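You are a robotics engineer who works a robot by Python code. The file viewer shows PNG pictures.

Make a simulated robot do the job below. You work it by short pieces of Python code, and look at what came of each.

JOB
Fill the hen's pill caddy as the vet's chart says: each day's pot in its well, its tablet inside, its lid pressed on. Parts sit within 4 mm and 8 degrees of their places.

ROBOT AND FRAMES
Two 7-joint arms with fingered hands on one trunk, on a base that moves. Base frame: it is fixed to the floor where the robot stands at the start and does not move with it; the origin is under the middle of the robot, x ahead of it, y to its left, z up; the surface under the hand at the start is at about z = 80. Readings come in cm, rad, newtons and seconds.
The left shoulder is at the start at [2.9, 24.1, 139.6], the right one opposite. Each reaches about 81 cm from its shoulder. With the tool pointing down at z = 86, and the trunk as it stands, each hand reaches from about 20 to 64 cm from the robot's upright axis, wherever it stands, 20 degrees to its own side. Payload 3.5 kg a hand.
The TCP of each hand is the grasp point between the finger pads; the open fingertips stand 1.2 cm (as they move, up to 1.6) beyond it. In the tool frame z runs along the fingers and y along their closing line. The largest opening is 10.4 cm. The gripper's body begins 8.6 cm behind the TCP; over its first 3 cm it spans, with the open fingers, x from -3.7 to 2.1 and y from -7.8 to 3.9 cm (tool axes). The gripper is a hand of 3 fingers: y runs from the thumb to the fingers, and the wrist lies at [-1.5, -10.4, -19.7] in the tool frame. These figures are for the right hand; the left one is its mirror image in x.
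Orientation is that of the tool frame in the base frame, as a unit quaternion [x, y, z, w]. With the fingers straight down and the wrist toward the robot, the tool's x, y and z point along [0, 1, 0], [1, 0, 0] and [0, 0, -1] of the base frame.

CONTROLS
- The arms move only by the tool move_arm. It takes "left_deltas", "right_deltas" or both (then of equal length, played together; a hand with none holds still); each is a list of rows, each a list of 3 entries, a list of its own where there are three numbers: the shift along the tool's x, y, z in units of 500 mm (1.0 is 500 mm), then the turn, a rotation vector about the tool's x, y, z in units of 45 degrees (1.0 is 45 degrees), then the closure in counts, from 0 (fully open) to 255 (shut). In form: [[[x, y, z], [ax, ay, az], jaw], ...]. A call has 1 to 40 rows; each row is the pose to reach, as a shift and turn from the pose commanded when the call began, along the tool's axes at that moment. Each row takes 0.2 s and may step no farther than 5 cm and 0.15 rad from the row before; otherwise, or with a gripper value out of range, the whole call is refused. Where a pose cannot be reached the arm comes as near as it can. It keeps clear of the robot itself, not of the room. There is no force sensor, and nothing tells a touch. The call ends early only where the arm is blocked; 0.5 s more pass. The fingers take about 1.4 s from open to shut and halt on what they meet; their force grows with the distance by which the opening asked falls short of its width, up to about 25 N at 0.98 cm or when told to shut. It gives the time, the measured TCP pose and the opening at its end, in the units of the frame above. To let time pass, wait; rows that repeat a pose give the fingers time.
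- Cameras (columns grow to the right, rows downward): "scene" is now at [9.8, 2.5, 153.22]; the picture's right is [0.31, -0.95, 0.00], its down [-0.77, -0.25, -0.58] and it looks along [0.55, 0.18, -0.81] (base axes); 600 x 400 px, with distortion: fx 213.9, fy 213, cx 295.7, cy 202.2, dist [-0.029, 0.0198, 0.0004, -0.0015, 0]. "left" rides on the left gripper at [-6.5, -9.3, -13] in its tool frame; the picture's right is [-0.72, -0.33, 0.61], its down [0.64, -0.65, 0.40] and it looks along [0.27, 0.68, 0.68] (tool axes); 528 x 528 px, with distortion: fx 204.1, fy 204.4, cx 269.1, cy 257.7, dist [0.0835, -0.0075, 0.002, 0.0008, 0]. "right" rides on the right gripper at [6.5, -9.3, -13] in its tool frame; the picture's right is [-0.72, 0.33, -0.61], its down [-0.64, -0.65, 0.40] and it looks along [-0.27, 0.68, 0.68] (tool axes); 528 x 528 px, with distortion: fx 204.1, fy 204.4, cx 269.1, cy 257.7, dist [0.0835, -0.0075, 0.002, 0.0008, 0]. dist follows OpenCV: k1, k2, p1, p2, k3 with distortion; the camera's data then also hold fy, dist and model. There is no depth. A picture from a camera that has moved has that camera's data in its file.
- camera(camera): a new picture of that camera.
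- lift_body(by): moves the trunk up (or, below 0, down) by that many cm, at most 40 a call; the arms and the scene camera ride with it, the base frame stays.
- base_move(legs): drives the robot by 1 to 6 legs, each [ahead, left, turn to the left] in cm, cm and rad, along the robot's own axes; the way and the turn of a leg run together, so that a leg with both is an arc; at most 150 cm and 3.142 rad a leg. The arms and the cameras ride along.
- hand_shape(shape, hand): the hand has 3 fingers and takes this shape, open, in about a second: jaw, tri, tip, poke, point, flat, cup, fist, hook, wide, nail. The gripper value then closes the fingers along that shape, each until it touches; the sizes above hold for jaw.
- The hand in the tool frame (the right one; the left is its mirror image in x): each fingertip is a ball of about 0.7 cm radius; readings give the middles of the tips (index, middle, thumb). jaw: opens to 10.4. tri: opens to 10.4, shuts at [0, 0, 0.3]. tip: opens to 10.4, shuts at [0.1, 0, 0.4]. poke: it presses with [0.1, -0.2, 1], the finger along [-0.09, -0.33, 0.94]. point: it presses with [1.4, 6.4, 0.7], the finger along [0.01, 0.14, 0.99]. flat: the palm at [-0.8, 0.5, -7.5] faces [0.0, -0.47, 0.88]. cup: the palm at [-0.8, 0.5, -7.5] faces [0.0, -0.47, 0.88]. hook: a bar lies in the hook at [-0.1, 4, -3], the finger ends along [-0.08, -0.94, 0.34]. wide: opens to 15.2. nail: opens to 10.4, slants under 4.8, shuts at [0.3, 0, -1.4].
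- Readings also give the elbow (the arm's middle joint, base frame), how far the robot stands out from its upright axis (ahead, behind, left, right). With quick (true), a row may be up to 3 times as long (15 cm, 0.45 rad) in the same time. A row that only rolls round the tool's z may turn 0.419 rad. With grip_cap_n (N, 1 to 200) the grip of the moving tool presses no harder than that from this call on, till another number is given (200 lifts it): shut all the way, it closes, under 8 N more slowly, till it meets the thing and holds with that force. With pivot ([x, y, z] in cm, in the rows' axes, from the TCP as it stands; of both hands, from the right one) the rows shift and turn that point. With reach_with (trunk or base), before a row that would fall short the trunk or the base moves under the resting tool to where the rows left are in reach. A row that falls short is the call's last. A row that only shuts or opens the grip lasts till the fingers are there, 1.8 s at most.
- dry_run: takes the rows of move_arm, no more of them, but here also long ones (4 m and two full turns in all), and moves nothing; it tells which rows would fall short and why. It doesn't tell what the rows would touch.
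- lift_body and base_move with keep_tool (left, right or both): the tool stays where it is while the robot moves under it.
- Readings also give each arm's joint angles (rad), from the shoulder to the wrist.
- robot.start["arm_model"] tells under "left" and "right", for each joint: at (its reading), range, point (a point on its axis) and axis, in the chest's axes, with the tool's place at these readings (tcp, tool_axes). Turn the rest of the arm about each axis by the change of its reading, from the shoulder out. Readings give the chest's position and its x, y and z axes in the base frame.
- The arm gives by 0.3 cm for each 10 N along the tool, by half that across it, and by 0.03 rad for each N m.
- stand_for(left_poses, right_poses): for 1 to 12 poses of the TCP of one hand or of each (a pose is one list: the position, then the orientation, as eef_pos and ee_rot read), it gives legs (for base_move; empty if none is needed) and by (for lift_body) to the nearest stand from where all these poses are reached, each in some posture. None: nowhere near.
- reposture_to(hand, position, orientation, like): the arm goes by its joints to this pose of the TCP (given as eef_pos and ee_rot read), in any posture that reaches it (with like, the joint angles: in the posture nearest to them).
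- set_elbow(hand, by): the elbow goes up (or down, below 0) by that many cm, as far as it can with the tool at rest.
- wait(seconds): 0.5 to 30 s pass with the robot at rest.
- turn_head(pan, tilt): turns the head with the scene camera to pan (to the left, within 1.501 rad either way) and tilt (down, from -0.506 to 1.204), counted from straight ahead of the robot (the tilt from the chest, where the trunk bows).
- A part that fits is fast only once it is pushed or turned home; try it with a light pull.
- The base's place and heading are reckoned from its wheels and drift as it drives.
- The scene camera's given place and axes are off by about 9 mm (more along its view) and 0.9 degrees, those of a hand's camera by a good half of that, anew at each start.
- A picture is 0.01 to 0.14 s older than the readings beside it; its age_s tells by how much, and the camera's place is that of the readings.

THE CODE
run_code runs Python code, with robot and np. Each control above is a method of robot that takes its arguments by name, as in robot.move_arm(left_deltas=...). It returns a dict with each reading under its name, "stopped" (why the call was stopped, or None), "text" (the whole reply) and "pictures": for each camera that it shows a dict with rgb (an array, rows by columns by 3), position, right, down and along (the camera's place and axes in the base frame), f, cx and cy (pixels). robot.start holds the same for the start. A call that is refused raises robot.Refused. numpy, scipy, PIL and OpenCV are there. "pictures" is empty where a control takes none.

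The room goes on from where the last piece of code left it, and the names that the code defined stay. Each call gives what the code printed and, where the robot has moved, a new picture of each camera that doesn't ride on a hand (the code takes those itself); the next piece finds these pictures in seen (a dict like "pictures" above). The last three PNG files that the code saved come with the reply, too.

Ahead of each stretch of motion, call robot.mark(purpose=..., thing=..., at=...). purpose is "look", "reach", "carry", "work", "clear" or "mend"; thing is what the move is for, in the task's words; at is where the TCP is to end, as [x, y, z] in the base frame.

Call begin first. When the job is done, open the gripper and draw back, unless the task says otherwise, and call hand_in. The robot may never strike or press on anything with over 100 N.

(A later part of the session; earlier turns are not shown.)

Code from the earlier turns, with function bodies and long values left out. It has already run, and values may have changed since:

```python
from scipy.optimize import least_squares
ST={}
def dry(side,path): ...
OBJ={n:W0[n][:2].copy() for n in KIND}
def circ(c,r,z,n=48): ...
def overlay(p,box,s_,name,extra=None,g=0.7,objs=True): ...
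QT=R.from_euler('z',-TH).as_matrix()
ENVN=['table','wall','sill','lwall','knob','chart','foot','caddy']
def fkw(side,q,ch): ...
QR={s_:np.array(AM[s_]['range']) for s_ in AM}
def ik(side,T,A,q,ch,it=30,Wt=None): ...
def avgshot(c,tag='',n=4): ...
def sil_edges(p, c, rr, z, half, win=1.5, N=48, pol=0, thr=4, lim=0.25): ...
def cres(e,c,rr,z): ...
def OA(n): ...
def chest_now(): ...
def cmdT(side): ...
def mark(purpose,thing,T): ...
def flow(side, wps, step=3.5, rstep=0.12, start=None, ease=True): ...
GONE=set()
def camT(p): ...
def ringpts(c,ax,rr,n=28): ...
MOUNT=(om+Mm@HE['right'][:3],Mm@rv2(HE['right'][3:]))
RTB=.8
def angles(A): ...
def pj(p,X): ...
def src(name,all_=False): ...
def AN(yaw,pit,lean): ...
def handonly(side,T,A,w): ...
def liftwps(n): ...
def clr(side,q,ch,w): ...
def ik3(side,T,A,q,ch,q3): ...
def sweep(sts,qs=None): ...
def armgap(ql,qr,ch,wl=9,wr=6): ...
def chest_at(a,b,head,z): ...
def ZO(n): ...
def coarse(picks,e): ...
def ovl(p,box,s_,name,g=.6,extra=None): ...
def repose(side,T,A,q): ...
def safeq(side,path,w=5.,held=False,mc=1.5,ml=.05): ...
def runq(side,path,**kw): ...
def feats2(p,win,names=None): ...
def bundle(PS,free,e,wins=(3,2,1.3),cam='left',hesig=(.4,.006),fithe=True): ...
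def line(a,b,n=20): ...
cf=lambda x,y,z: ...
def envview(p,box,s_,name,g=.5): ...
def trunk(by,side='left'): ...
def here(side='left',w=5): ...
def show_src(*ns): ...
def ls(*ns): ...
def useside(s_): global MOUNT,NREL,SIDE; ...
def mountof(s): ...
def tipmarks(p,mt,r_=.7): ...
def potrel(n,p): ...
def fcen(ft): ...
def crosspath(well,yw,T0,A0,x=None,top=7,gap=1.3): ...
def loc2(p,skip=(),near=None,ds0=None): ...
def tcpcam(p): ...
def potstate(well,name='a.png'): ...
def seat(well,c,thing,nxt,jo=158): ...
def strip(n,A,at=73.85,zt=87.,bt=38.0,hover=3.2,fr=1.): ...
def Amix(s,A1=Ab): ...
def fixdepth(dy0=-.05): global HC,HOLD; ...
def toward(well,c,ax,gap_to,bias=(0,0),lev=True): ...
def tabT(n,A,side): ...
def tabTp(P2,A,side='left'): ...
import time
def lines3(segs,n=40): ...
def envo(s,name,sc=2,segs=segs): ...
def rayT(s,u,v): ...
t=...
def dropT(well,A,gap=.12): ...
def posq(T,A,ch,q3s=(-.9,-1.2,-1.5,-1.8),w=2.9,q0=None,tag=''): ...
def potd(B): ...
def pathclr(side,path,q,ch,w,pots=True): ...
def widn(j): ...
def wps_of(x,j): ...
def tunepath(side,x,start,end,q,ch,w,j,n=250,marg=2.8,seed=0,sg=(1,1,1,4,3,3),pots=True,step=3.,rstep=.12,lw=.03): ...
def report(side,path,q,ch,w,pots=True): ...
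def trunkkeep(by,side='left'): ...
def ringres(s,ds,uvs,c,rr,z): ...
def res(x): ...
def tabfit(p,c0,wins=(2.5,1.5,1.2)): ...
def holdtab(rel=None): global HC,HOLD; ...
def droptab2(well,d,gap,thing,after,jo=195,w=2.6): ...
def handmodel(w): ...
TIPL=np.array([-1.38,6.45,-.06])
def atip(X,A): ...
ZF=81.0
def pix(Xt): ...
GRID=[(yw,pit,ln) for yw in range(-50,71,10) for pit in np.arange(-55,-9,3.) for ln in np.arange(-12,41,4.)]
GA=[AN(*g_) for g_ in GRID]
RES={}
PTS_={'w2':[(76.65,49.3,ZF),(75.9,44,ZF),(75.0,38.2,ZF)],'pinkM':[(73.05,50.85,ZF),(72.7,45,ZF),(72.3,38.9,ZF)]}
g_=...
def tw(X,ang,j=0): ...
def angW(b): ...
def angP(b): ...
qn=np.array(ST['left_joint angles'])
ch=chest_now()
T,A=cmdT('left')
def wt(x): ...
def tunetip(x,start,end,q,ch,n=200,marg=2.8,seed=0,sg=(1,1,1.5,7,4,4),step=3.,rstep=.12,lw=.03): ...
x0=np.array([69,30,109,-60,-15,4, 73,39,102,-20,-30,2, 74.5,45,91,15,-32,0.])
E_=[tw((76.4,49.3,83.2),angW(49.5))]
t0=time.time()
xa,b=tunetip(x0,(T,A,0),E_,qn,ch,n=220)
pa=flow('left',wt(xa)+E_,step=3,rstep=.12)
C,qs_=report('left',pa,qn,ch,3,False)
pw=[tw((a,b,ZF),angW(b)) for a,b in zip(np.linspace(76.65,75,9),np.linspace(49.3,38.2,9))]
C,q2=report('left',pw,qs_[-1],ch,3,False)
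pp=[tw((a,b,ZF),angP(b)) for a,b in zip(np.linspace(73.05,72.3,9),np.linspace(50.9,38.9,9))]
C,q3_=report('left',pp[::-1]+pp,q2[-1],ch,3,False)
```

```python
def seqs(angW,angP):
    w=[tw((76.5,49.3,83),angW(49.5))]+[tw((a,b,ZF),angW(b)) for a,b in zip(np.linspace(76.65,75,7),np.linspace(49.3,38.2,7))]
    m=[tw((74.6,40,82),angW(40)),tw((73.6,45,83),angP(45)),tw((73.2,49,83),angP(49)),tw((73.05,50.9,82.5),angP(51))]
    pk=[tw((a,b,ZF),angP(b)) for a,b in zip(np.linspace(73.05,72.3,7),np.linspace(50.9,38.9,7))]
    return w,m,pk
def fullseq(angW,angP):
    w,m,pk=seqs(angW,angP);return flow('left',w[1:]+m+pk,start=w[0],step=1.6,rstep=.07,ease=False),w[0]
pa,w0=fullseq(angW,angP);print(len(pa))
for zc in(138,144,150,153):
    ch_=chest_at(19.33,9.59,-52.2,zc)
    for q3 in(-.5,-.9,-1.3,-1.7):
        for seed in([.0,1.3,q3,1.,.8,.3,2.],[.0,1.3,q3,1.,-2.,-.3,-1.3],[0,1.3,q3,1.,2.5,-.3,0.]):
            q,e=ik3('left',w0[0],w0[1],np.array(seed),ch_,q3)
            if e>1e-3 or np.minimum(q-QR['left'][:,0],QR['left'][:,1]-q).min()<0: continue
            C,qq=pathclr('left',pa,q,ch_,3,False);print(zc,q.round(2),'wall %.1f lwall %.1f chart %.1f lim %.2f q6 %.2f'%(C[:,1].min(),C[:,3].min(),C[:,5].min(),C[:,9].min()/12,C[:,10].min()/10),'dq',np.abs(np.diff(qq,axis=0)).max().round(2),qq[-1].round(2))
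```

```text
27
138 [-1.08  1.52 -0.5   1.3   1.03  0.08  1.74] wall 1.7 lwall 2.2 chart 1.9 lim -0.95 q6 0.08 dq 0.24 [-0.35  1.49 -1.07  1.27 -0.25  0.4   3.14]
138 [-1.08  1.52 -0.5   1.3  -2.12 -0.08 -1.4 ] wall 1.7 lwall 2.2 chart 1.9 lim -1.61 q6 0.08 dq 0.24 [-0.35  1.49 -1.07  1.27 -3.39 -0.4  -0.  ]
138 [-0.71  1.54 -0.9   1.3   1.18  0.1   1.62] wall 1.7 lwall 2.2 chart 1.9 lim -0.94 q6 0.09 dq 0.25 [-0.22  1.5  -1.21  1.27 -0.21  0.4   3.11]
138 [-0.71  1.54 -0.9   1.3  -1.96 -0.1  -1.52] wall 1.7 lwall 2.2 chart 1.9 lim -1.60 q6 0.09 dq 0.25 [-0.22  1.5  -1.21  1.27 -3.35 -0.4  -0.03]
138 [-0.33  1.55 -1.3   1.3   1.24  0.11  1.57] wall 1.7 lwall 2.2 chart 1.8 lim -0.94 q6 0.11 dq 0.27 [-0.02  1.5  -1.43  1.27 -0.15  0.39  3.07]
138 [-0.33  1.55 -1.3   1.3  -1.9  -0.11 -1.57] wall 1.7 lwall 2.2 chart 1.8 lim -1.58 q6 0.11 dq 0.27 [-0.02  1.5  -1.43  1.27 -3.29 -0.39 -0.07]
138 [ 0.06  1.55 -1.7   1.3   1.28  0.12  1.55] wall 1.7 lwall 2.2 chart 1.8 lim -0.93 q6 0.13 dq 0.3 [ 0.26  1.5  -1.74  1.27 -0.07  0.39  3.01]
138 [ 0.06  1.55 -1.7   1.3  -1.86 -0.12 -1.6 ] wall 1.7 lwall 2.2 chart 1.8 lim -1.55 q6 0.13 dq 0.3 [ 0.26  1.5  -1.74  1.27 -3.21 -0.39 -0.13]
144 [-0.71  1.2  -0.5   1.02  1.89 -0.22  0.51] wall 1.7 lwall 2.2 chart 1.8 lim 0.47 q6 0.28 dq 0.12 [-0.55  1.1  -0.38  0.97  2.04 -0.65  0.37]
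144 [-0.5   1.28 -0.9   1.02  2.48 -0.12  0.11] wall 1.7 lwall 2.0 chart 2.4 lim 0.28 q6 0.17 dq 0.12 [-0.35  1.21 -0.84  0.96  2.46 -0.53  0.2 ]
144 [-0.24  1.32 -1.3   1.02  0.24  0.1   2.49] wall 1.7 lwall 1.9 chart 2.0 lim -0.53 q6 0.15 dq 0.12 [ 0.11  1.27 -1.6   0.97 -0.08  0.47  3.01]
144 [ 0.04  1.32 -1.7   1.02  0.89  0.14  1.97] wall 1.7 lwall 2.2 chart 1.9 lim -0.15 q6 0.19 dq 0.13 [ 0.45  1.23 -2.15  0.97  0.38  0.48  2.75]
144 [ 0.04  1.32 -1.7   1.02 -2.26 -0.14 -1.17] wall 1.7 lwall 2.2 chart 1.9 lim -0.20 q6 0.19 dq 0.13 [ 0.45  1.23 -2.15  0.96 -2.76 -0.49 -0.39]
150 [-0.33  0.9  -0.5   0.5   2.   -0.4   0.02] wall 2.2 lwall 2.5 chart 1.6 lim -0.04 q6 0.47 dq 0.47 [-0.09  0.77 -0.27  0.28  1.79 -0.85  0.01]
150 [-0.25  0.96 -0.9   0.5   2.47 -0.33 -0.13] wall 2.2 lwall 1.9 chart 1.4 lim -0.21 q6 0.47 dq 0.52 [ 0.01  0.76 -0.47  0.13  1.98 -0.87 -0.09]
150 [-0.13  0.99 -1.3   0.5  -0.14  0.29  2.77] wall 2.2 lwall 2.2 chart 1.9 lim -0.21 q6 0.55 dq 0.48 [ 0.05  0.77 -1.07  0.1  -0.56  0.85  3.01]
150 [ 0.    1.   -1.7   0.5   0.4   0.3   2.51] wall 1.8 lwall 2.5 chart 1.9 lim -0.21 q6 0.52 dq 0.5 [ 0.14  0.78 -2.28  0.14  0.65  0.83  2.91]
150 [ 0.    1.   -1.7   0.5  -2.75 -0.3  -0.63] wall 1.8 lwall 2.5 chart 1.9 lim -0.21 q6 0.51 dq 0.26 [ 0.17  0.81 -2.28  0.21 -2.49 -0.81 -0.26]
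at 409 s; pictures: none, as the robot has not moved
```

```python
def jclr(q0,q1,ch,n=14):
    out=[]
    for t in np.linspace(0,1,n):
        q=q0+(q1-q0)*t;D,nm,T_,A_,pts,B=clr('left',q,ch,3);big=np.isin(nm,['forearm','elbow','upper'])*.8;out.append(np.r_[(D-big[:,None]).min(0),T_+A_@TIPL])
    return np.array(out)
qh,e=ik3('left',w0[0],w0[1],np.array([-.65,1.2,-.6,1.,2.,-.2,.4]),ch,-.6);print(qh.round(2),e)
best=[]
for X in((74,44,90),(74,45.5,89),(74.5,46,87),(73.5,44,93)):
  for ang in((20,-34,0),(20,-36,-5),(25,-33,3),(15,-36,3)):
    Tb,Ab_,_=tw(X,ang);qb,e=ik3('left',Tb,Ab_,qh,ch,-.6);c_=jclr(qb,qb,ch,1)[0,:8].min();best.append((round(c_,1),X,ang,qb.round(2)))
best.sort(key=lambda a:-a[0]);print(*best[:4],sep='\n')
_,Xb,angb,qb=best[0];rng=np.random.default_rng(0);qa=(qn+qb)/2+[0,.35,0,.25,0,0,0]
def cst(qa):
    C=np.r_[jclr(qn,qa,ch,10),jclr(qa,qb,ch,12)][:,:8];v=np.maximum(0,4-C);return (v.max(0)**2).sum()*2+(v**2).sum()*.2+np.linalg.norm(qa-qn)+np.linalg.norm(qb-qa)+100*max(0,qa[3]-2.35)
b=cst(qa)
for i in range(500):
    y=qa+.2*(1-.8*i/500)*rng.normal(size=7)*(rng.random(7)<.5);c_=cst(y)
    if c_<b: qa,b=y,c_
print(qa.round(2),b);print(jclr(qn,qa,ch,8)[:,[1,2,3,5,8,9,10]].round(1));print(jclr(qa,qb,ch,10)[:,[1,2,3,5,8,9,10]].round(1));print(angles(fkw('left',qa,ch)[1]))
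```

```text
[-0.68  1.23 -0.6   1.02  2.05 -0.18  0.41] 2.1422833850692767e-06
(np.float64(3.7), (73.5, 44, 93), (20, -36, -5), array([-1.48,  1.92, -0.6 ,  1.49,  4.59, -0.6 , -1.33]))
(np.float64(3.4), (74, 44, 90), (20, -34, 0), array([-1.08,  1.67, -0.6 ,  1.44,  3.95, -0.19, -1.02]))
(np.float64(3.4), (74, 44, 90), (20, -36, -5), array([-1.08,  1.63, -0.6 ,  1.37,  3.87, -0.3 , -0.92]))
(np.float64(3.4), (73.5, 44, 93), (20, -34, 0), array([-1.54,  2.02, -0.6 ,  1.55,  4.76, -0.58, -1.46]))
[-1.07  1.78 -0.88  2.27  2.91  0.35 -0.47] 48.959497329653075
[[  7.8  10.9  12.2   6.3  60.   21.7 108. ]
 [  7.2  11.2  12.2   4.5  60.1  24.  104.8]
 [  6.8  12.8  12.3   4.4  59.1  26.8 101.9]
 [  6.6  15.5  12.1   5.1  57.1  29.9  99.5]
 [  6.5  19.   11.6   6.8  54.2  32.9  97.8]
 [  6.7  22.4  11.4   9.4  50.6  35.6  96.7]
 [  6.9  22.9  11.1  12.5  46.5  37.8  96.3]
 [  7.3  23.5  10.5  16.1  42.1  39.3  96.6]]
[[ 7.3 23.5 10.5 16.1 42.1 39.3 96.6]
 [ 7.1 23.1  8.2 14.8 42.8 42.7 96.3]
 [ 6.9 22.8  6.1 13.  44.  45.2 96.1]
 [ 6.7 22.3  4.6 11.2 45.8 46.6 95.7]
 [ 6.5 21.6  3.9  9.  48.4 47.4 95. ]
 [ 6.3 20.1  4.1  6.2 51.7 47.4 94.2]
 [ 6.1 18.2  4.5  3.  55.9 47.1 93.4]
 [ 5.8 16.6  4.5  0.1 61.1 46.3 92.7]
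 [ 4.9 15.4  4.3 -1.1 66.9 45.4 92.5]
 [ 4.  14.6  3.8  3.6 73.4 44.2 93. ]]
[  1.9  -58.9    5.57]
at 409 s; pictures: none, as the robot has not moved
```

```python
def mkqb(y):
    Tb,Ab_,_=tw(y[:3],y[3:6]);return ik3('left',Tb,Ab_,qh,ch,y[6])
def cst2(z,verbose=False):
    qa=z[:7];qb,e=mkqb(z[7:]);C=np.r_[jclr(qn,qa,ch,10),jclr(qa,qb,ch,14)];v=np.maximum(0,3.6-C[:,:8])
    pr=flow('left',[w0],start=tw(z[7:10],z[10:13]),step=1.2,rstep=.05,ease=False);C2,qq=pathclr('left',pr,qb,ch,3,False);v2=np.maximum(0,2.2-C2[:,:8])
    c_=(v.max(0)**2).sum()*2+(v**2).sum()*.15+(v2**2).sum()+np.linalg.norm(qa-qn)+np.linalg.norm(qb-qa)+100*max(0,qa[3]-2.35)+e*100+.1*len(pr)
    c_+=40*max(0,.17+qq[:,5].max(),.17+qb[5])+20*max(0,qb[4]-2.5)+8*abs(qq[-1,2]+.6)*(abs(qq[-1,2]+.6)>.12)+20*max(0,-1.05-min(qa[0],qb[0]))
    if verbose: print(qa.round(2),qb.round(2),qq[-1].round(2),C[:,:8].min(0).round(1),C2[:,:8].min(0).round(1));print(C[:,[1,3,5,8,9,10]].round(1))
    return c_
z=np.r_[-.85,2.05,-1.,1.85,1.6,.5,.5, 75.2,46.5,85.5,20,-31,3,-.6];sg=np.r_[np.full(7,.15),.6,1,1,4,2,3,.08];b=cst2(z);rng=np.random.default_rng(1);t0=time.time()
for i in range(1200):
    y=z+sg*(1-.85*i/1200)*rng.normal(size=14)*(rng.random(14)<.3);c_=cst2(y)
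    if c_<b: z,b=y,c_
print(z[7:].round(1),b,time.time()-t0);cst2(z,True)
```

```text
[ 74.1  46.7  89.3  25.7 -28.   18.   -0.5] 8.492755417908501 103.83202719688416
[-0.74  2.16 -1.23  1.77  1.3   1.1   0.27] [-0.99  1.63 -0.51  1.5   1.15 -0.3   1.64] [-0.78  1.16 -0.37  1.02  1.79 -0.25  0.54] [13.6  3.   4.7  6.4 21.3  2.9  9.1 22.4] [ 7.3  1.8 11.1  2.2 23.4  2.3  7.5 19.8]
[[  7.8  12.2   6.3  60.   21.7 108. ]
 [  7.7  11.4   4.9  61.6  22.7 107.9]
 [  7.5  10.6   3.7  63.2  23.7 108. ]
 [  7.3   9.9   3.   64.8  24.6 108.1]
 [  6.8   9.2   3.   66.3  25.4 108.3]
 [  6.2   8.6   3.5  67.8  26.2 108.5]
 [  5.7   8.    4.4  69.2  26.8 108.9]
 [  5.1   7.6   5.6  70.5  27.4 109.2]
 [  4.5   7.3   6.8  71.8  27.9 109.6]
 [  3.4   7.    8.1  73.1  28.4 110.1]
 [  3.4   7.    8.1  73.1  28.4 110.1]
 [  3.3   7.4   6.6  72.9  29.1 107.5]
 [  3.2   7.8   5.5  72.9  30.  105. ]
 [  3.2   8.2   4.2  72.8  30.9 102.7]
 [  3.1   8.6   3.5  72.9  31.9 100.5]
 [  3.1   8.9   3.   72.9  33.   98.5]
 [  3.    9.3   2.9  73.1  34.2  96.6]
 [  3.    9.5   3.1  73.2  35.5  94.9]
 [  3.    9.8   3.4  73.4  37.   93.4]
 [  3.   10.    3.7  73.6  38.7  92.1]
 [  3.1   9.8   3.9  73.8  40.4  91. ]
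 [  3.2   9.3   3.8  74.   42.4  90.2]
 [  3.2   8.2   3.2  74.1  44.5  89.6]
 [  3.3   6.4   2.9  74.1  46.7  89.3]]
at 409 s; pictures: none, as the robot has not moved
```

```python
qa=z[:7]
def parts(side,path,q,ch,w=3):
    res={}
    for T_,A_,j in path:
        q,e=ik(side,T_,A_,q,ch,it=6);D,nm,_,_,pts,B=clr(side,q,ch,w)
        for n in set(nm):
            for c_ in(1,2,3,4,5,6):
                k=n+'-'+ENVN[c_];res[k]=min(res.get(k,99),D[nm==n,c_].min())
    print([(str(k),round(float(v),1)) for k,v in sorted(res.items(),key=lambda kv:kv[1])[:9]],q.round(2));return q
for q3 in(-.5,-.6,-.7):
    y=z[7:].copy();y[6]=q3;qb,e=mkqb(y);C=jclr(qa,qb,ch,20);pr=flow('left',[w0],start=tw(y[:3],y[3:6]),step=1.2,rstep=.05);print(q3,qb.round(2),C[:,[1,3,5]].min(0).round(1))
    C,qq=pathclr('left',pr+pa,qb,ch,3,False);print('  lim %.2f q6 %.2f dq %.2f'%(C[:,9].min()/12,C[:,10].min()/10,np.abs(np.diff(qq,axis=0)).max()),qq[len(pr)].round(2));parts('left',pr+pa,qb,ch)
```

```text
-0.5 [-1.    1.63 -0.5   1.5   1.15 -0.29  1.65] [3.  6.4 2.8]
  lim 0.15 q6 0.22 dq 0.24 [-0.69  1.07 -0.34  0.91  1.78 -0.32  0.43]
[('index-wall', 1.7), ('palm-wall', 1.8), ('wrist-chart', 1.8), ('middle-lwall', 2.2), ('flange-lwall', 2.3), ('tip-wall', 2.3), ('wrist-lwall', 2.3), ('palm-lwall', 2.3), ('flange-chart', 2.5)] [-0.6   1.06 -0.27  0.97  1.95 -0.68  0.4 ]
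-0.6 [-0.89  1.62 -0.6   1.5   1.15 -0.31  1.63] [2.8 6.4 2.9]
  lim 0.27 q6 0.18 dq 0.26 [-0.67  1.09 -0.4   0.91  1.84 -0.29  0.41]
[('index-wall', 1.7), ('palm-wall', 1.8), ('wrist-chart', 1.8), ('middle-lwall', 2.2), ('flange-lwall', 2.3), ('tip-wall', 2.3), ('palm-lwall', 2.3), ('wrist-lwall', 2.3), ('flange-chart', 2.5)] [-0.58  1.08 -0.32  0.97  2.01 -0.66  0.38]
-0.7 [-0.78  1.61 -0.7   1.5   1.15 -0.31  1.62] [2.5 6.4 2.9]
  lim 0.37 q6 0.15 dq 0.28 [-0.65  1.11 -0.47  0.91  1.91 -0.27  0.39]
[('index-wall', 1.7), ('palm-wall', 1.8), ('wrist-chart', 1.9), ('middle-lwall', 2.2), ('flange-lwall', 2.3), ('tip-wall', 2.3), ('palm-lwall', 2.3), ('wrist-lwall', 2.3), ('flange-chart', 2.5)] [-0.57  1.1  -0.38  0.97  2.06 -0.64  0.36]
at 409 s; pictures: none, as the robot has not moved
```

```python
y=z[7:].copy();y[6]=-.6;qb,e=mkqb(y)
def reposeq(q):
    T_,A_=fkw('left',q,chest_now())[:2];return repose('left',T_,A_,q)
mark('reach','white tablet in the corner, to slide it out',w0[0])
reposeq(qa);print(qa.round(2));here()
q_=np.array(ST['left_joint angles']);C=jclr(q_,qb,chest_now(),20);print(C[:,[1,3,5]].min(0));assert C[:,:8].min()>2.3
repose('left',*tw(y[:3],y[3:6])[:2],qb);print(qb.round(2));here()
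p=avgshot('left','corner',4);loc2(p,near=OA('w2'));print(ST['left_fingertips']);ovl(p,(0,0,528,528),2,'b.png')
```

```text
t 410.8 at [ 72.56  34.84 110.33] err [ 0.1  -0.09  0.03] rot [-0.11  0.08 -0.06] q [-0.668, 2.145, -1.241, 1.768, 1.253, 1.052, 0.29] el [ 67.4  31.1 154.4] chest 144.06
[-0.74  2.16 -1.23  1.77  1.3   1.1   0.27]
[('middle-wall', 3.3), ('palm-wall', 3.4), ('flange-wall', 3.5), ('wrist-wall', 3.8), ('forearm-wall', 4.7), ('tip-sill', 4.7)]
[2.48 6.28 2.94]
t 413.1 at [68.53 45.52 92.57] err [ 0.02 -0.   -0.1 ] rot [-0.03 -0.07  0.15] q [-0.726, 1.6, -0.74, 1.497, 1.155, -0.328, 1.602] el [ 64.5  40.  141.7] chest 144.18
[-0.89  1.62 -0.6   1.5   1.15 -0.31  1.63]
[('flange-chart', 2.9), ('palm-wall', 3.2), ('cam-chart', 3.3), ('index-wall', 3.4), ('palm-chart', 4.1), ('middle-wall', 4.3)]
loc [-0.    0.06  0.02  0.05  0.01 -0.01] ['w2 0.20', 'pinkM 0.20']
[[-1.31, 6.18, 0.0], [1.01, -0.61, -5.74], [-1.83, 3.21, -2.73]]
at 413 s; pictures: scene, b.png
```

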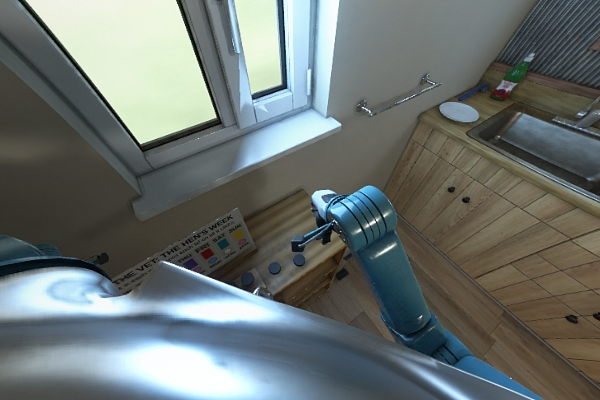

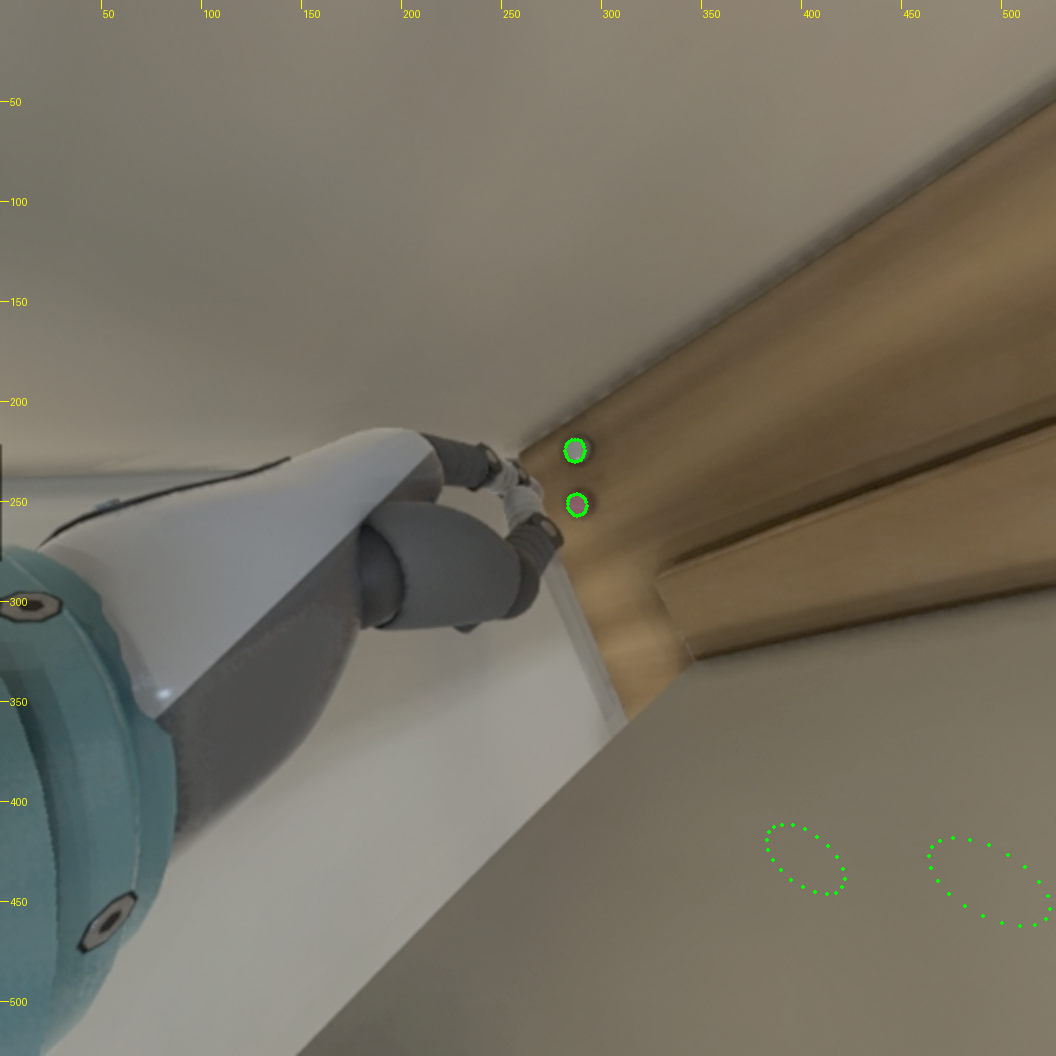

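```python
TIPL=np.array([-1.36,6.25,-.01]);qn=np.array(ST['left_joint angles']);ch=chest_now()
def angW(b): return [np.interp(b,[38,44,49.5],v) for v in((22,20,21),(-40,-34,-26),(-10,-6,5))]
w0=tw((76.55,49.45,82.8),angW(49.5));pr=flow('left',[tw((75.4,48.3,85.5),(23,-27,13)),w0],step=1.3,rstep=.05)
C,qq=pathclr('left',pr,qn,ch,3,False);print(qq.round(2));parts('left',pr,qn,ch);t=dry('left',pr);print(t[:100]);assert t.startswith('every') and C[:,:8].min()>1.5
runq('left',pr);here()
def tipcam(p):
    o,M=camT(p);return o+M@(MOUNT[1].T@(TIPL-MOUNT[0]))
p=avgshot('left','behind w2',4);loc2(p,near=OA('w2'));print('tip',tipcam(p),'cmd',cmdT('left')[0]+cmdT('left')[1]@TIPL,ST['left_fingertips'][0])
overlay(p,(235,205,325,305),8,'a.png',extra=np.concatenate([circ(OA(n),.77,80.88,20) for n in('w2','pinkM')]+[ringpts(tipcam(p),camT(p)[1][:,2],.7,16)])@QT,objs=False,g=.6)
```

```text
[[-0.72  1.57 -0.73  1.46  1.18 -0.33  1.55]
 [-0.71  1.52 -0.72  1.4   1.21 -0.31  1.48]
 [-0.69  1.47 -0.71  1.34  1.25 -0.3   1.39]
 [-0.66  1.42 -0.71  1.28  1.31 -0.29  1.29]
 [-0.64  1.37 -0.71  1.21  1.41 -0.26  1.15]
 [-0.63  1.31 -0.69  1.12  1.6  -0.23  0.93]
 [-0.65  1.23 -0.61  1.03  1.81 -0.23  0.65]
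 [-0.66  1.19 -0.54  0.98  1.87 -0.25  0.53]]
[('index-wall', 1.5), ('palm-wall', 1.5), ('tip-wall', 2.1), ('middle-lwall', 2.2), ('palm-lwall', 2.3), ('flange-lwall', 2.5), ('wrist-chart', 2.6), ('middle-wall', 2.6), ('wrist-lwall', 2.6)] [-0.66  1.19 -0.54  0.98  1.87 -0.25  0.53]
every row is in reach
left fingertips at the last pose, as now bent (base frame): [[68.2, 60.8, 82.8
Traceback (most recent call last):
  File "code274", line 4, in <module>
    C,qq=pathclr('left',pr,qn,ch,3,False);print(qq.round(2));parts('left',pr,qn,ch);t=dry('left',pr);print(t[:100]);assert t.startswith('every') and C[:,:8].min()>1.5
                                                                                                                           ^^^^^^^^^^^^^^^^^^^^^^^^^^^^^^^^^^^^^^^^^^^
AssertionError
at 413 s; pictures: scene
```

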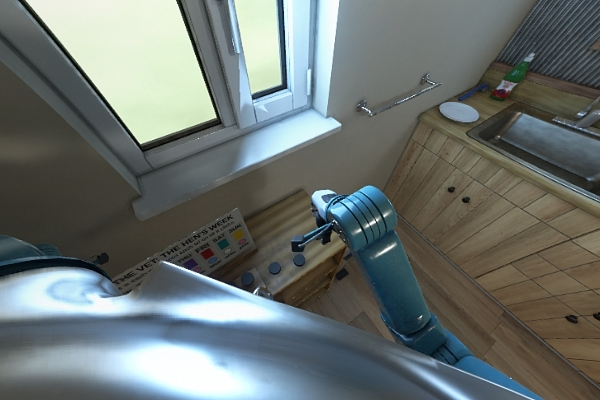

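```python
def angW(b): return [np.interp(b,[38,44,49.5],v) for v in((22,20,21),(-40,-33,-25),(-10,-6,4.5))]
w0=tw((76.55,49.45,82.6),angW(49.5));pr=flow('left',[tw((75.4,48.3,85.5),(23,-26.5,13)),w0],step=1.3,rstep=.05)
C,qq=pathclr('left',pr,qn,ch,3,False);parts('left',pr,qn,ch);t=dry('left',pr);assert t.startswith('every') and C[:,:8].min()>1.45
runq('left',pr);here()
def tipcam(p):
    o,M=camT(p);return o+M@(MOUNT[1].T@(TIPL-MOUNT[0]))
def tipcmd(): T_,A_=cmdT('left');return T_+A_@TIPL
p=avgshot('left','behind w2',4);loc2(p,near=OA('w2'));print('tip',tipcam(p),'cmd',tipcmd(),ST['left_fingertips'][0])
overlay(p,(235,205,325,305),8,'a.png',extra=np.concatenate([circ(OA(n),.77,80.88,20) for n in('w2','pinkM')]+[ringpts(tipcam(p),camT(p)[1][:,2],.7,16)])@QT,objs=False,g=.6)
```

```text
[('index-wall', 1.6), ('palm-wall', 1.7), ('wrist-chart', 2.1), ('tip-wall', 2.1), ('middle-lwall', 2.2), ('palm-lwall', 2.3), ('flange-lwall', 2.5), ('wrist-lwall', 2.6), ('flange-chart', 2.7)] [-0.65  1.19 -0.56  0.99  1.84 -0.22  0.57]
t 415.2 at [70.65 48.64 85.32] err [-0.17 -0.06 -0.01] rot [ 0.12 -0.03  0.1 ] w 9.6 el [ 58.2  43.6 132.5] chest 144.18
   q [-0.66  1.19 -0.56  1.    1.82 -0.21  0.6 ]
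[('index-wall', 1.7), ('wrist-chart', 1.9), ('palm-wall', 1.9), ('tip-wall', 2.3), ('middle-lwall', 2.3), ('palm-lwall', 2.4)]
loc [-0.03  0.15  0.04  0.08  0.02 -0.02] ['w2 0.18', 'pinkM 0.11']
tip [76.33 49.51 82.62] cmd [76.55 49.45 82.6 ] [-1.31, 6.18, 0.0]
at 415 s; pictures: scene, a.png
```

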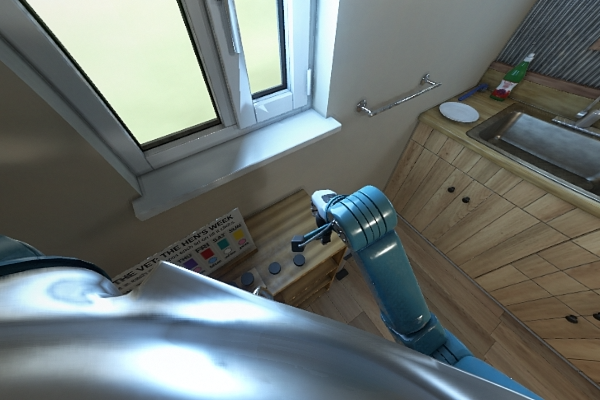

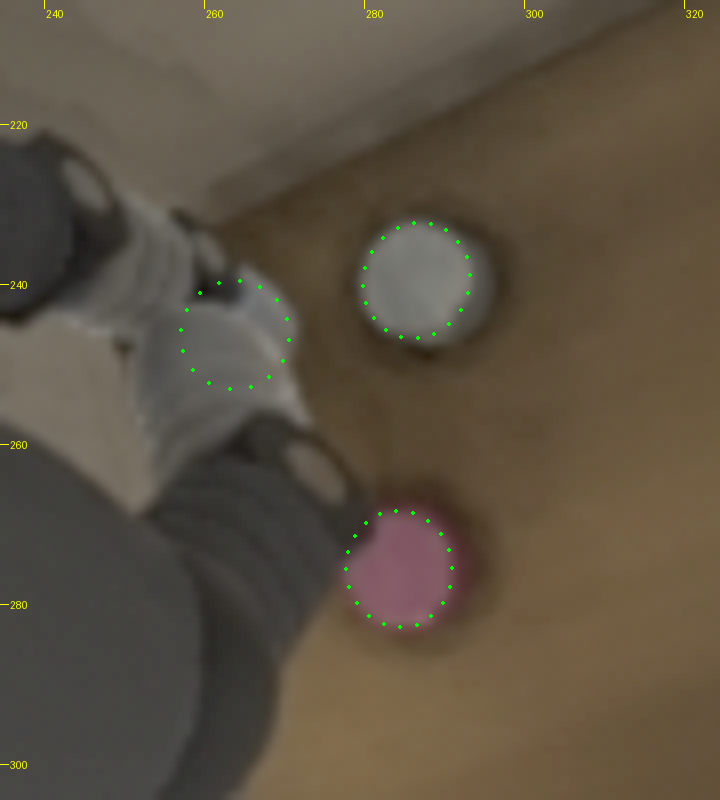

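```python
TIPV=TIPL+[-.16,.04,.02];ZF=81.05
def relnow(n,guess,tag='',name='a.png',wins=(6,3,1.5,1.2)):
    # tablet centre in the coordinates of the commanded fingertip
    p=avgshot('left','push '+n+tag,4);p['ds']=np.zeros(6);o,M=camT(p);tc=o+M@(MOUNT[1].T@(TIPV-MOUNT[0]));p['ds'][:3]=QT.T@(tipcmd()+DZ_-tc)
    c=np.array(guess,float)
    for win in wins:
        oo,d,w,E=sil_edges(p,(QT.T@np.r_[c,0])[:2],RTB,80.88,'all',win=win,N=48,thr=4);uv=pj(p,np.r_[c,80.88])[0];k=(E[:,0]>273.5)&((E[:,0]>280)|(E[:,1]<252))&((E[:,0]<uv[0]+3)|(E[:,1]<uv[1]-5))|((E[:,0]>uv[0]+3)&(win<2))
        so=least_squares(lambda x:cres((oo,d[k],w[k],E[k]),x,RTB,80.88),(QT.T@np.r_[c,0])[:2],loss='cauchy',f_scale=.4);c=(QT@np.r_[so.x,0])[:2]
    t_=tipcmd();print(n,c,'n',k.sum(),'res',np.median(np.abs(so.fun)).round(2),'from tip',c-t_[:2],np.linalg.norm(c-t_[:2]).round(2),'ds',p['ds'][:3])
    overlay(p,(250,215,320,285),10,name,extra=np.concatenate([circ(c,.77,80.88,20),ringpts(t_+DZ_,camT(p)[1][:,2],.7,16)])@QT,objs=False,g=.6);return c,p
DZ_=np.zeros(3)
def pushseg(c,goal,L_,angf,down=False,rc=1.47):
    t0=tipcmd();u=np.array(goal)-c;D=np.linalg.norm(u);u/=D;L_=min(L_,D);P_=lambda X,z=ZF:tw(np.r_[X,z],angf(X[1]))
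    s0=c-u*(rc+(.3 if down else .1));wps=([P_(s0,ZF+.5)] if down else [])+[P_(s0)];path=flow('left',wps,step=1.,rstep=.05,ease=False)
    n=int(np.ceil(L_/.75));path+=[P_(c-u*rc+u*L_*s) for s in np.linspace(0,1,n+1)[1:]]
    q_=np.array(ST['left_joint angles']);C,qq=pathclr('left',path,q_,chest_now(),3,False);print('clear',C[:,:8].min(0).round(1),'lim',(C[:,9].min()/12).round(2),'q6',(C[:,10].min()/10).round(2))
    assert C[:,:8].min()>1.35 and dry('left',path).startswith('every');runq('left',path);return c+u*L_
c,p=relnow('w2',OA('w2'),' start','b.png');GW=np.array([74.9,36.8])
mark('work','slide the white tablet out of the corner',tw(np.r_[GW+[.2,1.45],ZF],angW(38))[0])
g_=pushseg(c,GW,3.5,angW,down=True);GONE.add('w2');c,p=relnow('w2',g_);print(g_)
```

```text
w2 [76.63 47.66] n 47 res 0.2 from tip [ 0.08 -1.79] 1.79 ds [0.11 0.28 0.08]
clear [ 5.3  1.2 16.   2.2 22.1  1.9  6.5 18.7] lim 0.53 q6 0.27
Traceback (most recent call last):
  File "code276", line 20, in <module>
    g_=pushseg(c,GW,3.5,angW,down=True);GONE.add('w2');c,p=relnow('w2',g_);print(g_)
  File "code276", line 17, in pushseg
    assert C[:,:8].min()>1.35 and dry('left',path).startswith('every');runq('left',path);return c+u*L_
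           ^^^^^^^^^^^^^^^^^^^^^^^^^^^^^^^^^^^^^^^^^^^^^^^^^^^^^^^^^^^
AssertionError
at 415 s; pictures: b.png
```

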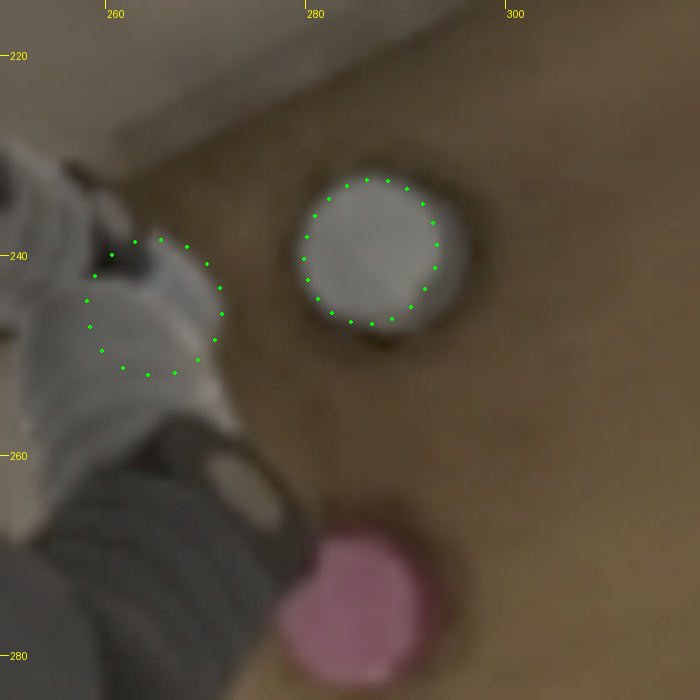

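```python
t=src('pushseg')[-1][1].replace('>1.35','>1.1');exec(t,globals())
g_=pushseg(c,GW,3.5,angW,down=True);GONE.add('w2');c,p=relnow('w2',g_);print(g_)
```

```text
clear [ 5.3  1.2 16.   2.2 22.1  1.9  6.5 18.7] lim 0.53 q6 0.27
t 416.9 at [70.7  45.02 84.06] err [-0.06 -0.03 -0.1 ] rot [-0.08  0.02 -0.07] w 9.6 el [ 55.9  43.6 129.4] chest 144.18
   q [-0.62  1.05 -0.33  0.88  1.99 -0.42  0.26]
w2 [76.02 44.32] n 34 res 0.2 from tip [-0.28 -1.34] 1.37 ds [-0.02  0.3   0.05]
[76.08 44.2 ]
at 417 s; pictures: scene, a.png
```

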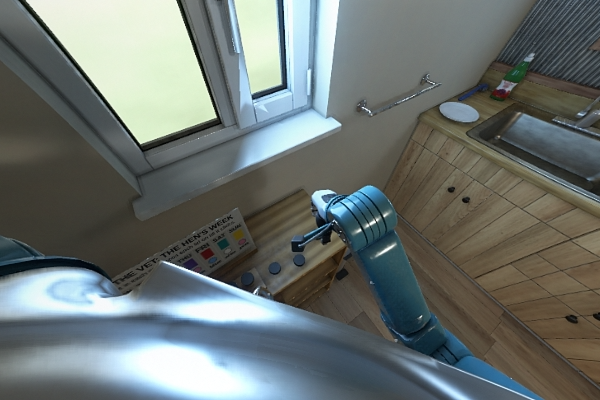

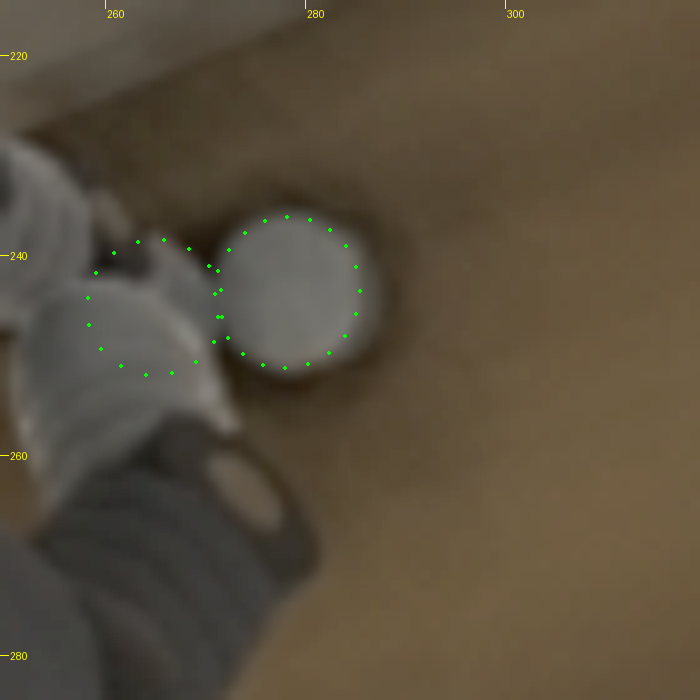

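```python
t=src('pushseg')[-1][1].replace('>1.35','>1.1').replace('rc=1.47','rc=1.37').replace('(.3 if down else .1)','(.35 if down else .02)');exec(t,globals())
g_=pushseg(c,GW,3.9,angW);c,p=relnow('w2',g_,name='b.png');print(g_)
if np.linalg.norm(c-g_)<.6:
    g_=pushseg(c,GW,4.2,angW);c,p=relnow('w2',g_);print(g_);here()
```

```text
clear [ 5.3  1.6 13.7  3.2 21.9  2.9  6.  18.5] lim 0.54 q6 0.42
t 418.6 at [70.36 41.26 84.52] err [ 0.04  0.02 -0.01] rot [-0.06  0.03 -0.01] w 9.6 el [ 56.2  43.3 129.4] chest 144.18
   q [-0.61  1.05 -0.3   0.92  2.03 -0.49  0.28]
w2 [75.58 40.43] n 35 res 0.21 from tip [-0.07 -1.39] 1.39 ds [-0.17  0.25 -0.04]
[75.45 40.46]
clear [ 5.3  1.6 11.3  4.  22.4  3.2  5.4 18.3] lim 0.56 q6 0.5
t 420.3 at [70.1  37.49 84.96] err [ 0.05 -0.04  0.09] rot [-0.21 -0.09 -0.08] w 9.6 el [ 57.2  43.2 130. ] chest 144.18
   q [-0.57  1.06 -0.32  0.97  2.03 -0.54  0.38]
w2 [75.86 36.98] n 26 res 0.15 from tip [ 0.71 -1.17] 1.37 ds [-0.1   0.13 -0.  ]
[74.9 36.8]
[('index-table', 1.4), ('palm-wall', 1.9), ('index-wall', 2.0), ('tip-wall', 3.4), ('middle-wall', 3.4), ('wrist-chart', 3.7)]
at 420 s; pictures: scene, b.png, a.png
```

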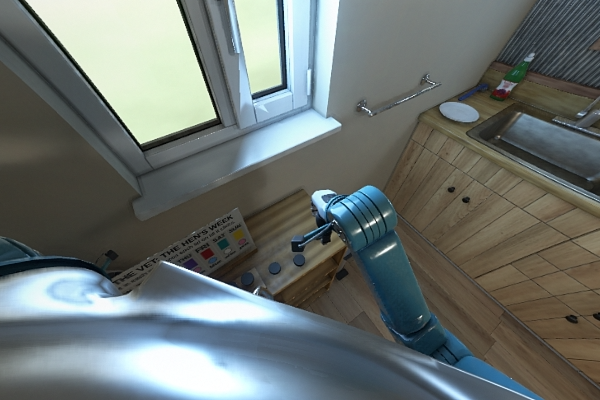

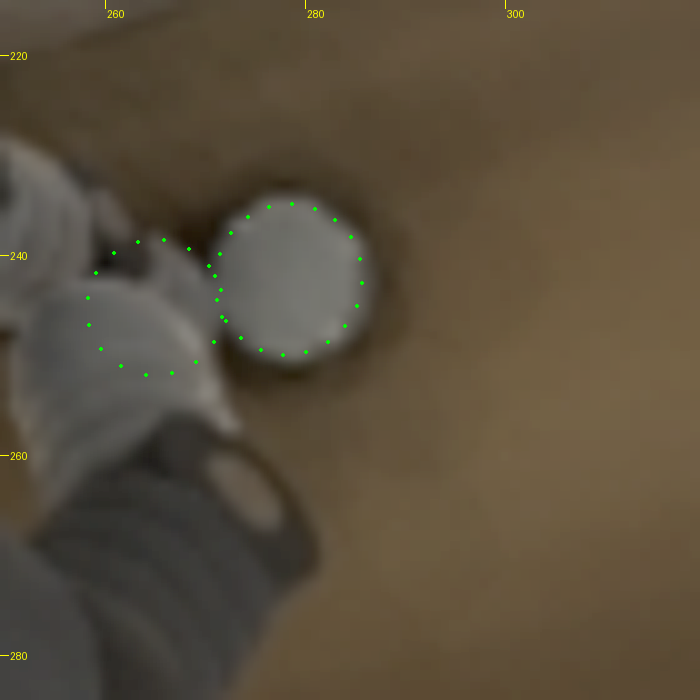

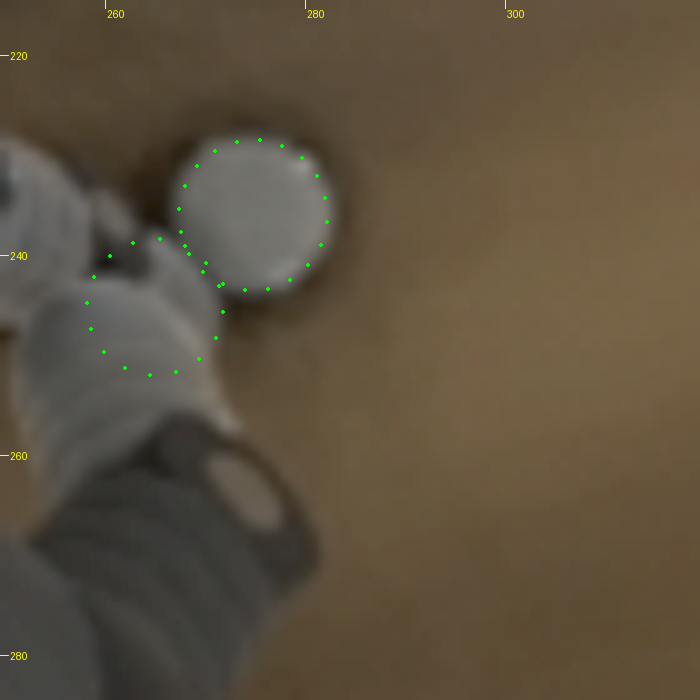

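```python
CW=c.copy();OBJ['w2']=(QT.T@np.r_[c+[.0,-.15],0])[:2];GONE.discard('w2');print(OA('w2'))
SHAPE='nail'
for P2 in(OA('w2'),(73,37.2),(72.6,37.2)):
  for lim in(6,9,12,15,18):
    out=[]
    for yw in np.arange(-105,-69,2.5):
        for pit in(-1,1,3):
            A=AN(yw,pit,lim);d,why,D=handonly('left',tabTp(P2,A),A,2.9);out.append((round(float(d),1),float(yw),pit,why,D.min(0)[[1,3,5]].round(1)))
    out.sort(key=lambda a:-a[0]);print(np.round(P2,1),lim,out[0])
SHAPE='jaw'
```

```text
[75.86 36.83]
[75.9 36.8] 6 (1.1, -80.0, 1, 'middle-wall', array([1.1, 3.8, 1.5]))
[75.9 36.8] 9 (1.3, -85.0, 1, 'flange-wall', array([1.3, 3.7, 2.2]))
[75.9 36.8] 12 (1.6, -87.5, -1, 'middle-wall', array([1.6, 4.3, 2.1]))
[75.9 36.8] 15 (1.9, -92.5, -1, 'flange-wall', array([1.9, 4.1, 2.9]))
[75.9 36.8] 18 (2.1, -95.0, -1, 'middle-wall', array([2.1, 3.9, 3.2]))
[73.  37.2] 6 (2.5, -92.5, 3, 'wrist-wall', array([2.5, 2.6, 2.7]))
[73.  37.2] 9 (2.6, -97.5, -1, 'wrist-wall', array([2.6, 3.8, 2.8]))
[73.  37.2] 12 (2.8, -97.5, 1, 'index-foot', array([3.4, 3.1, 2.9]))
[73.  37.2] 15 (2.6, -97.5, 1, 'index-foot', array([4.2, 2.9, 2.7]))
[73.  37.2] 18 (2.4, -97.5, 1, 'index-foot', array([4.8, 2.8, 2.6]))
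[72.6 37.2] 6 (2.4, -95.0, 1, 'wrist-wall', array([2.4, 3.3, 2.6]))
[72.6 37.2] 9 (2.6, -97.5, 3, 'wrist-lwall', array([2.8, 2.6, 3.2]))
[72.6 37.2] 12 (2.5, -95.0, 3, 'wrist-lwall', array([4.2, 2.5, 2.5]))
[72.6 37.2] 15 (2.4, -95.0, 3, 'wrist-lwall', array([4.8, 2.4, 2.4]))
[72.6 37.2] 18 (2.3, -95.0, 3, 'index-foot', array([5.4, 2.3, 2.3]))
at 420 s; pictures: none, as the robot has not moved
```

```python
qn=np.array(ST['left_joint angles']);ch=chest_now()
def angP(b): return [np.interp(b,[38.5,45,51],v) for v in((20,23,25),(-45,-40,-35),(-5,6,22))]
m=[tw((74.9,39,81.8),angW(38.5)),tw((73.6,44.5,83),angP(44.5)),tw((73.1,49,83),angP(49)),tw((73.0,50.95,82.4),angP(51))]
pa=flow('left',m,step=2.6,rstep=.1);C,qq=pathclr('left',pa,qn,ch,3,False);print((C[:,9].min()/12).round(2),(C[:,10].min()/10).round(2),np.abs(np.diff(qq,axis=0)).max(),qq[-1].round(2));parts('left',pa,qn,ch)
assert C[:,:8].min()>1.6 and dry('left',pa).startswith('every')
mark('reach','pink tablet in the corner, to slide it out',m[-1][0]);runq('left',pa);here()
c,p=relnow('pinkM',OA('pinkM'));print(OA('pinkM'))
```

```text
0.5 0.52 0.12822546296664483 [-0.5   1.2  -0.64  0.96  1.59 -0.58  0.66]
[('middle-lwall', 2.2), ('palm-wall', 2.2), ('index-wall', 2.3), ('palm-lwall', 2.4), ('wrist-wall', 2.9), ('flange-chart', 3.3), ('flange-wall', 3.4), ('tip-lwall', 3.4), ('index-lwall', 3.6)] [-0.5   1.2  -0.64  0.96  1.59 -0.58  0.66]
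t 422.1 at [68.02 50.08 86.39] err [-0.07  0.02 -0.  ] rot [-0.19  0.22  0.03] w 9.6 el [ 59.4  42.3 132.1] chest 144.21
   q [-0.5   1.21 -0.66  0.96  1.62 -0.57  0.65]
[('middle-lwall', 2.2), ('palm-lwall', 2.4), ('index-table', 2.6), ('wrist-wall', 3.0), ('palm-wall', 3.1), ('tip-lwall', 3.4)]
pinkM [73.04 49.27] n 48 res 0.2 from tip [ 0.04 -1.68] 1.68 ds [0.04 0.43 0.09]
[72.97 49.11]
at 422 s; pictures: scene, a.png
```

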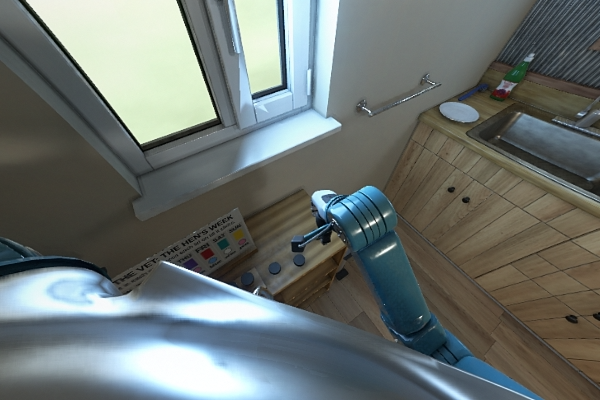

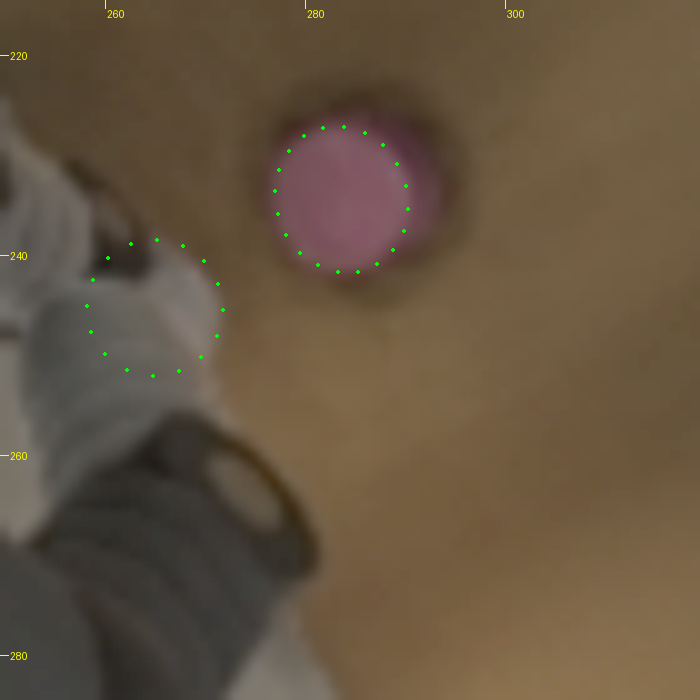

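```python
GP=np.array([72.9,37.3]);mark('work','slide the pink tablet out of the corner',tw(np.r_[GP+[0,1.4],ZF],angP(38.6))[0])
g_=pushseg(c+[.03,0],GP,3.1,angP,down=True,rc=1.42);GONE.add('pinkM');c,p=relnow('pinkM',g_,name='a.png');print(g_)
if np.linalg.norm(c-g_)<.5:
    g_=pushseg(c+[.03,0],GP,3.1,angP,rc=np.linalg.norm(c-tipcmd()[:2]));c,p=relnow('pinkM',g_,name='b.png');print(g_)
```

```text
clear [ 5.3  2.9 15.2  2.1 24.8  3.6  4.6 18.1] lim 0.66 q6 0.59
t 423.8 at [68.24 46.89 85.21] err [0.08 0.01 0.09] rot [-0.08  0.05 -0.12] w 9.6 el [ 58.5  42.6 130.8] chest 144.21
   q [-0.5   1.14 -0.54  0.89  1.78 -0.59  0.46]
pinkM [73.03 46.23] n 30 res 0.13 from tip [-0.02 -1.36] 1.36 ds [0.05 0.17 0.03]
[73.03 46.17]
clear [ 5.2  3.  14.   4.3 24.3  4.   4.6 17.7] lim 0.63 q6 0.59
t 425.5 at [68.21 43.92 85.32] err [ 0.03 -0.    0.13] rot [ 0.26  0.06 -0.02] w 9.6 el [ 58.   42.5 130.4] chest 144.21
   q [-0.53  1.12 -0.45  0.9   1.9  -0.61  0.39]
pinkM [73.03 43.13] n 33 res 0.18 from tip [ 0.   -1.36] 1.36 ds [-0.11  0.26 -0.03]
[73.01 43.13]
at 425 s; pictures: scene, a.png, b.png
```

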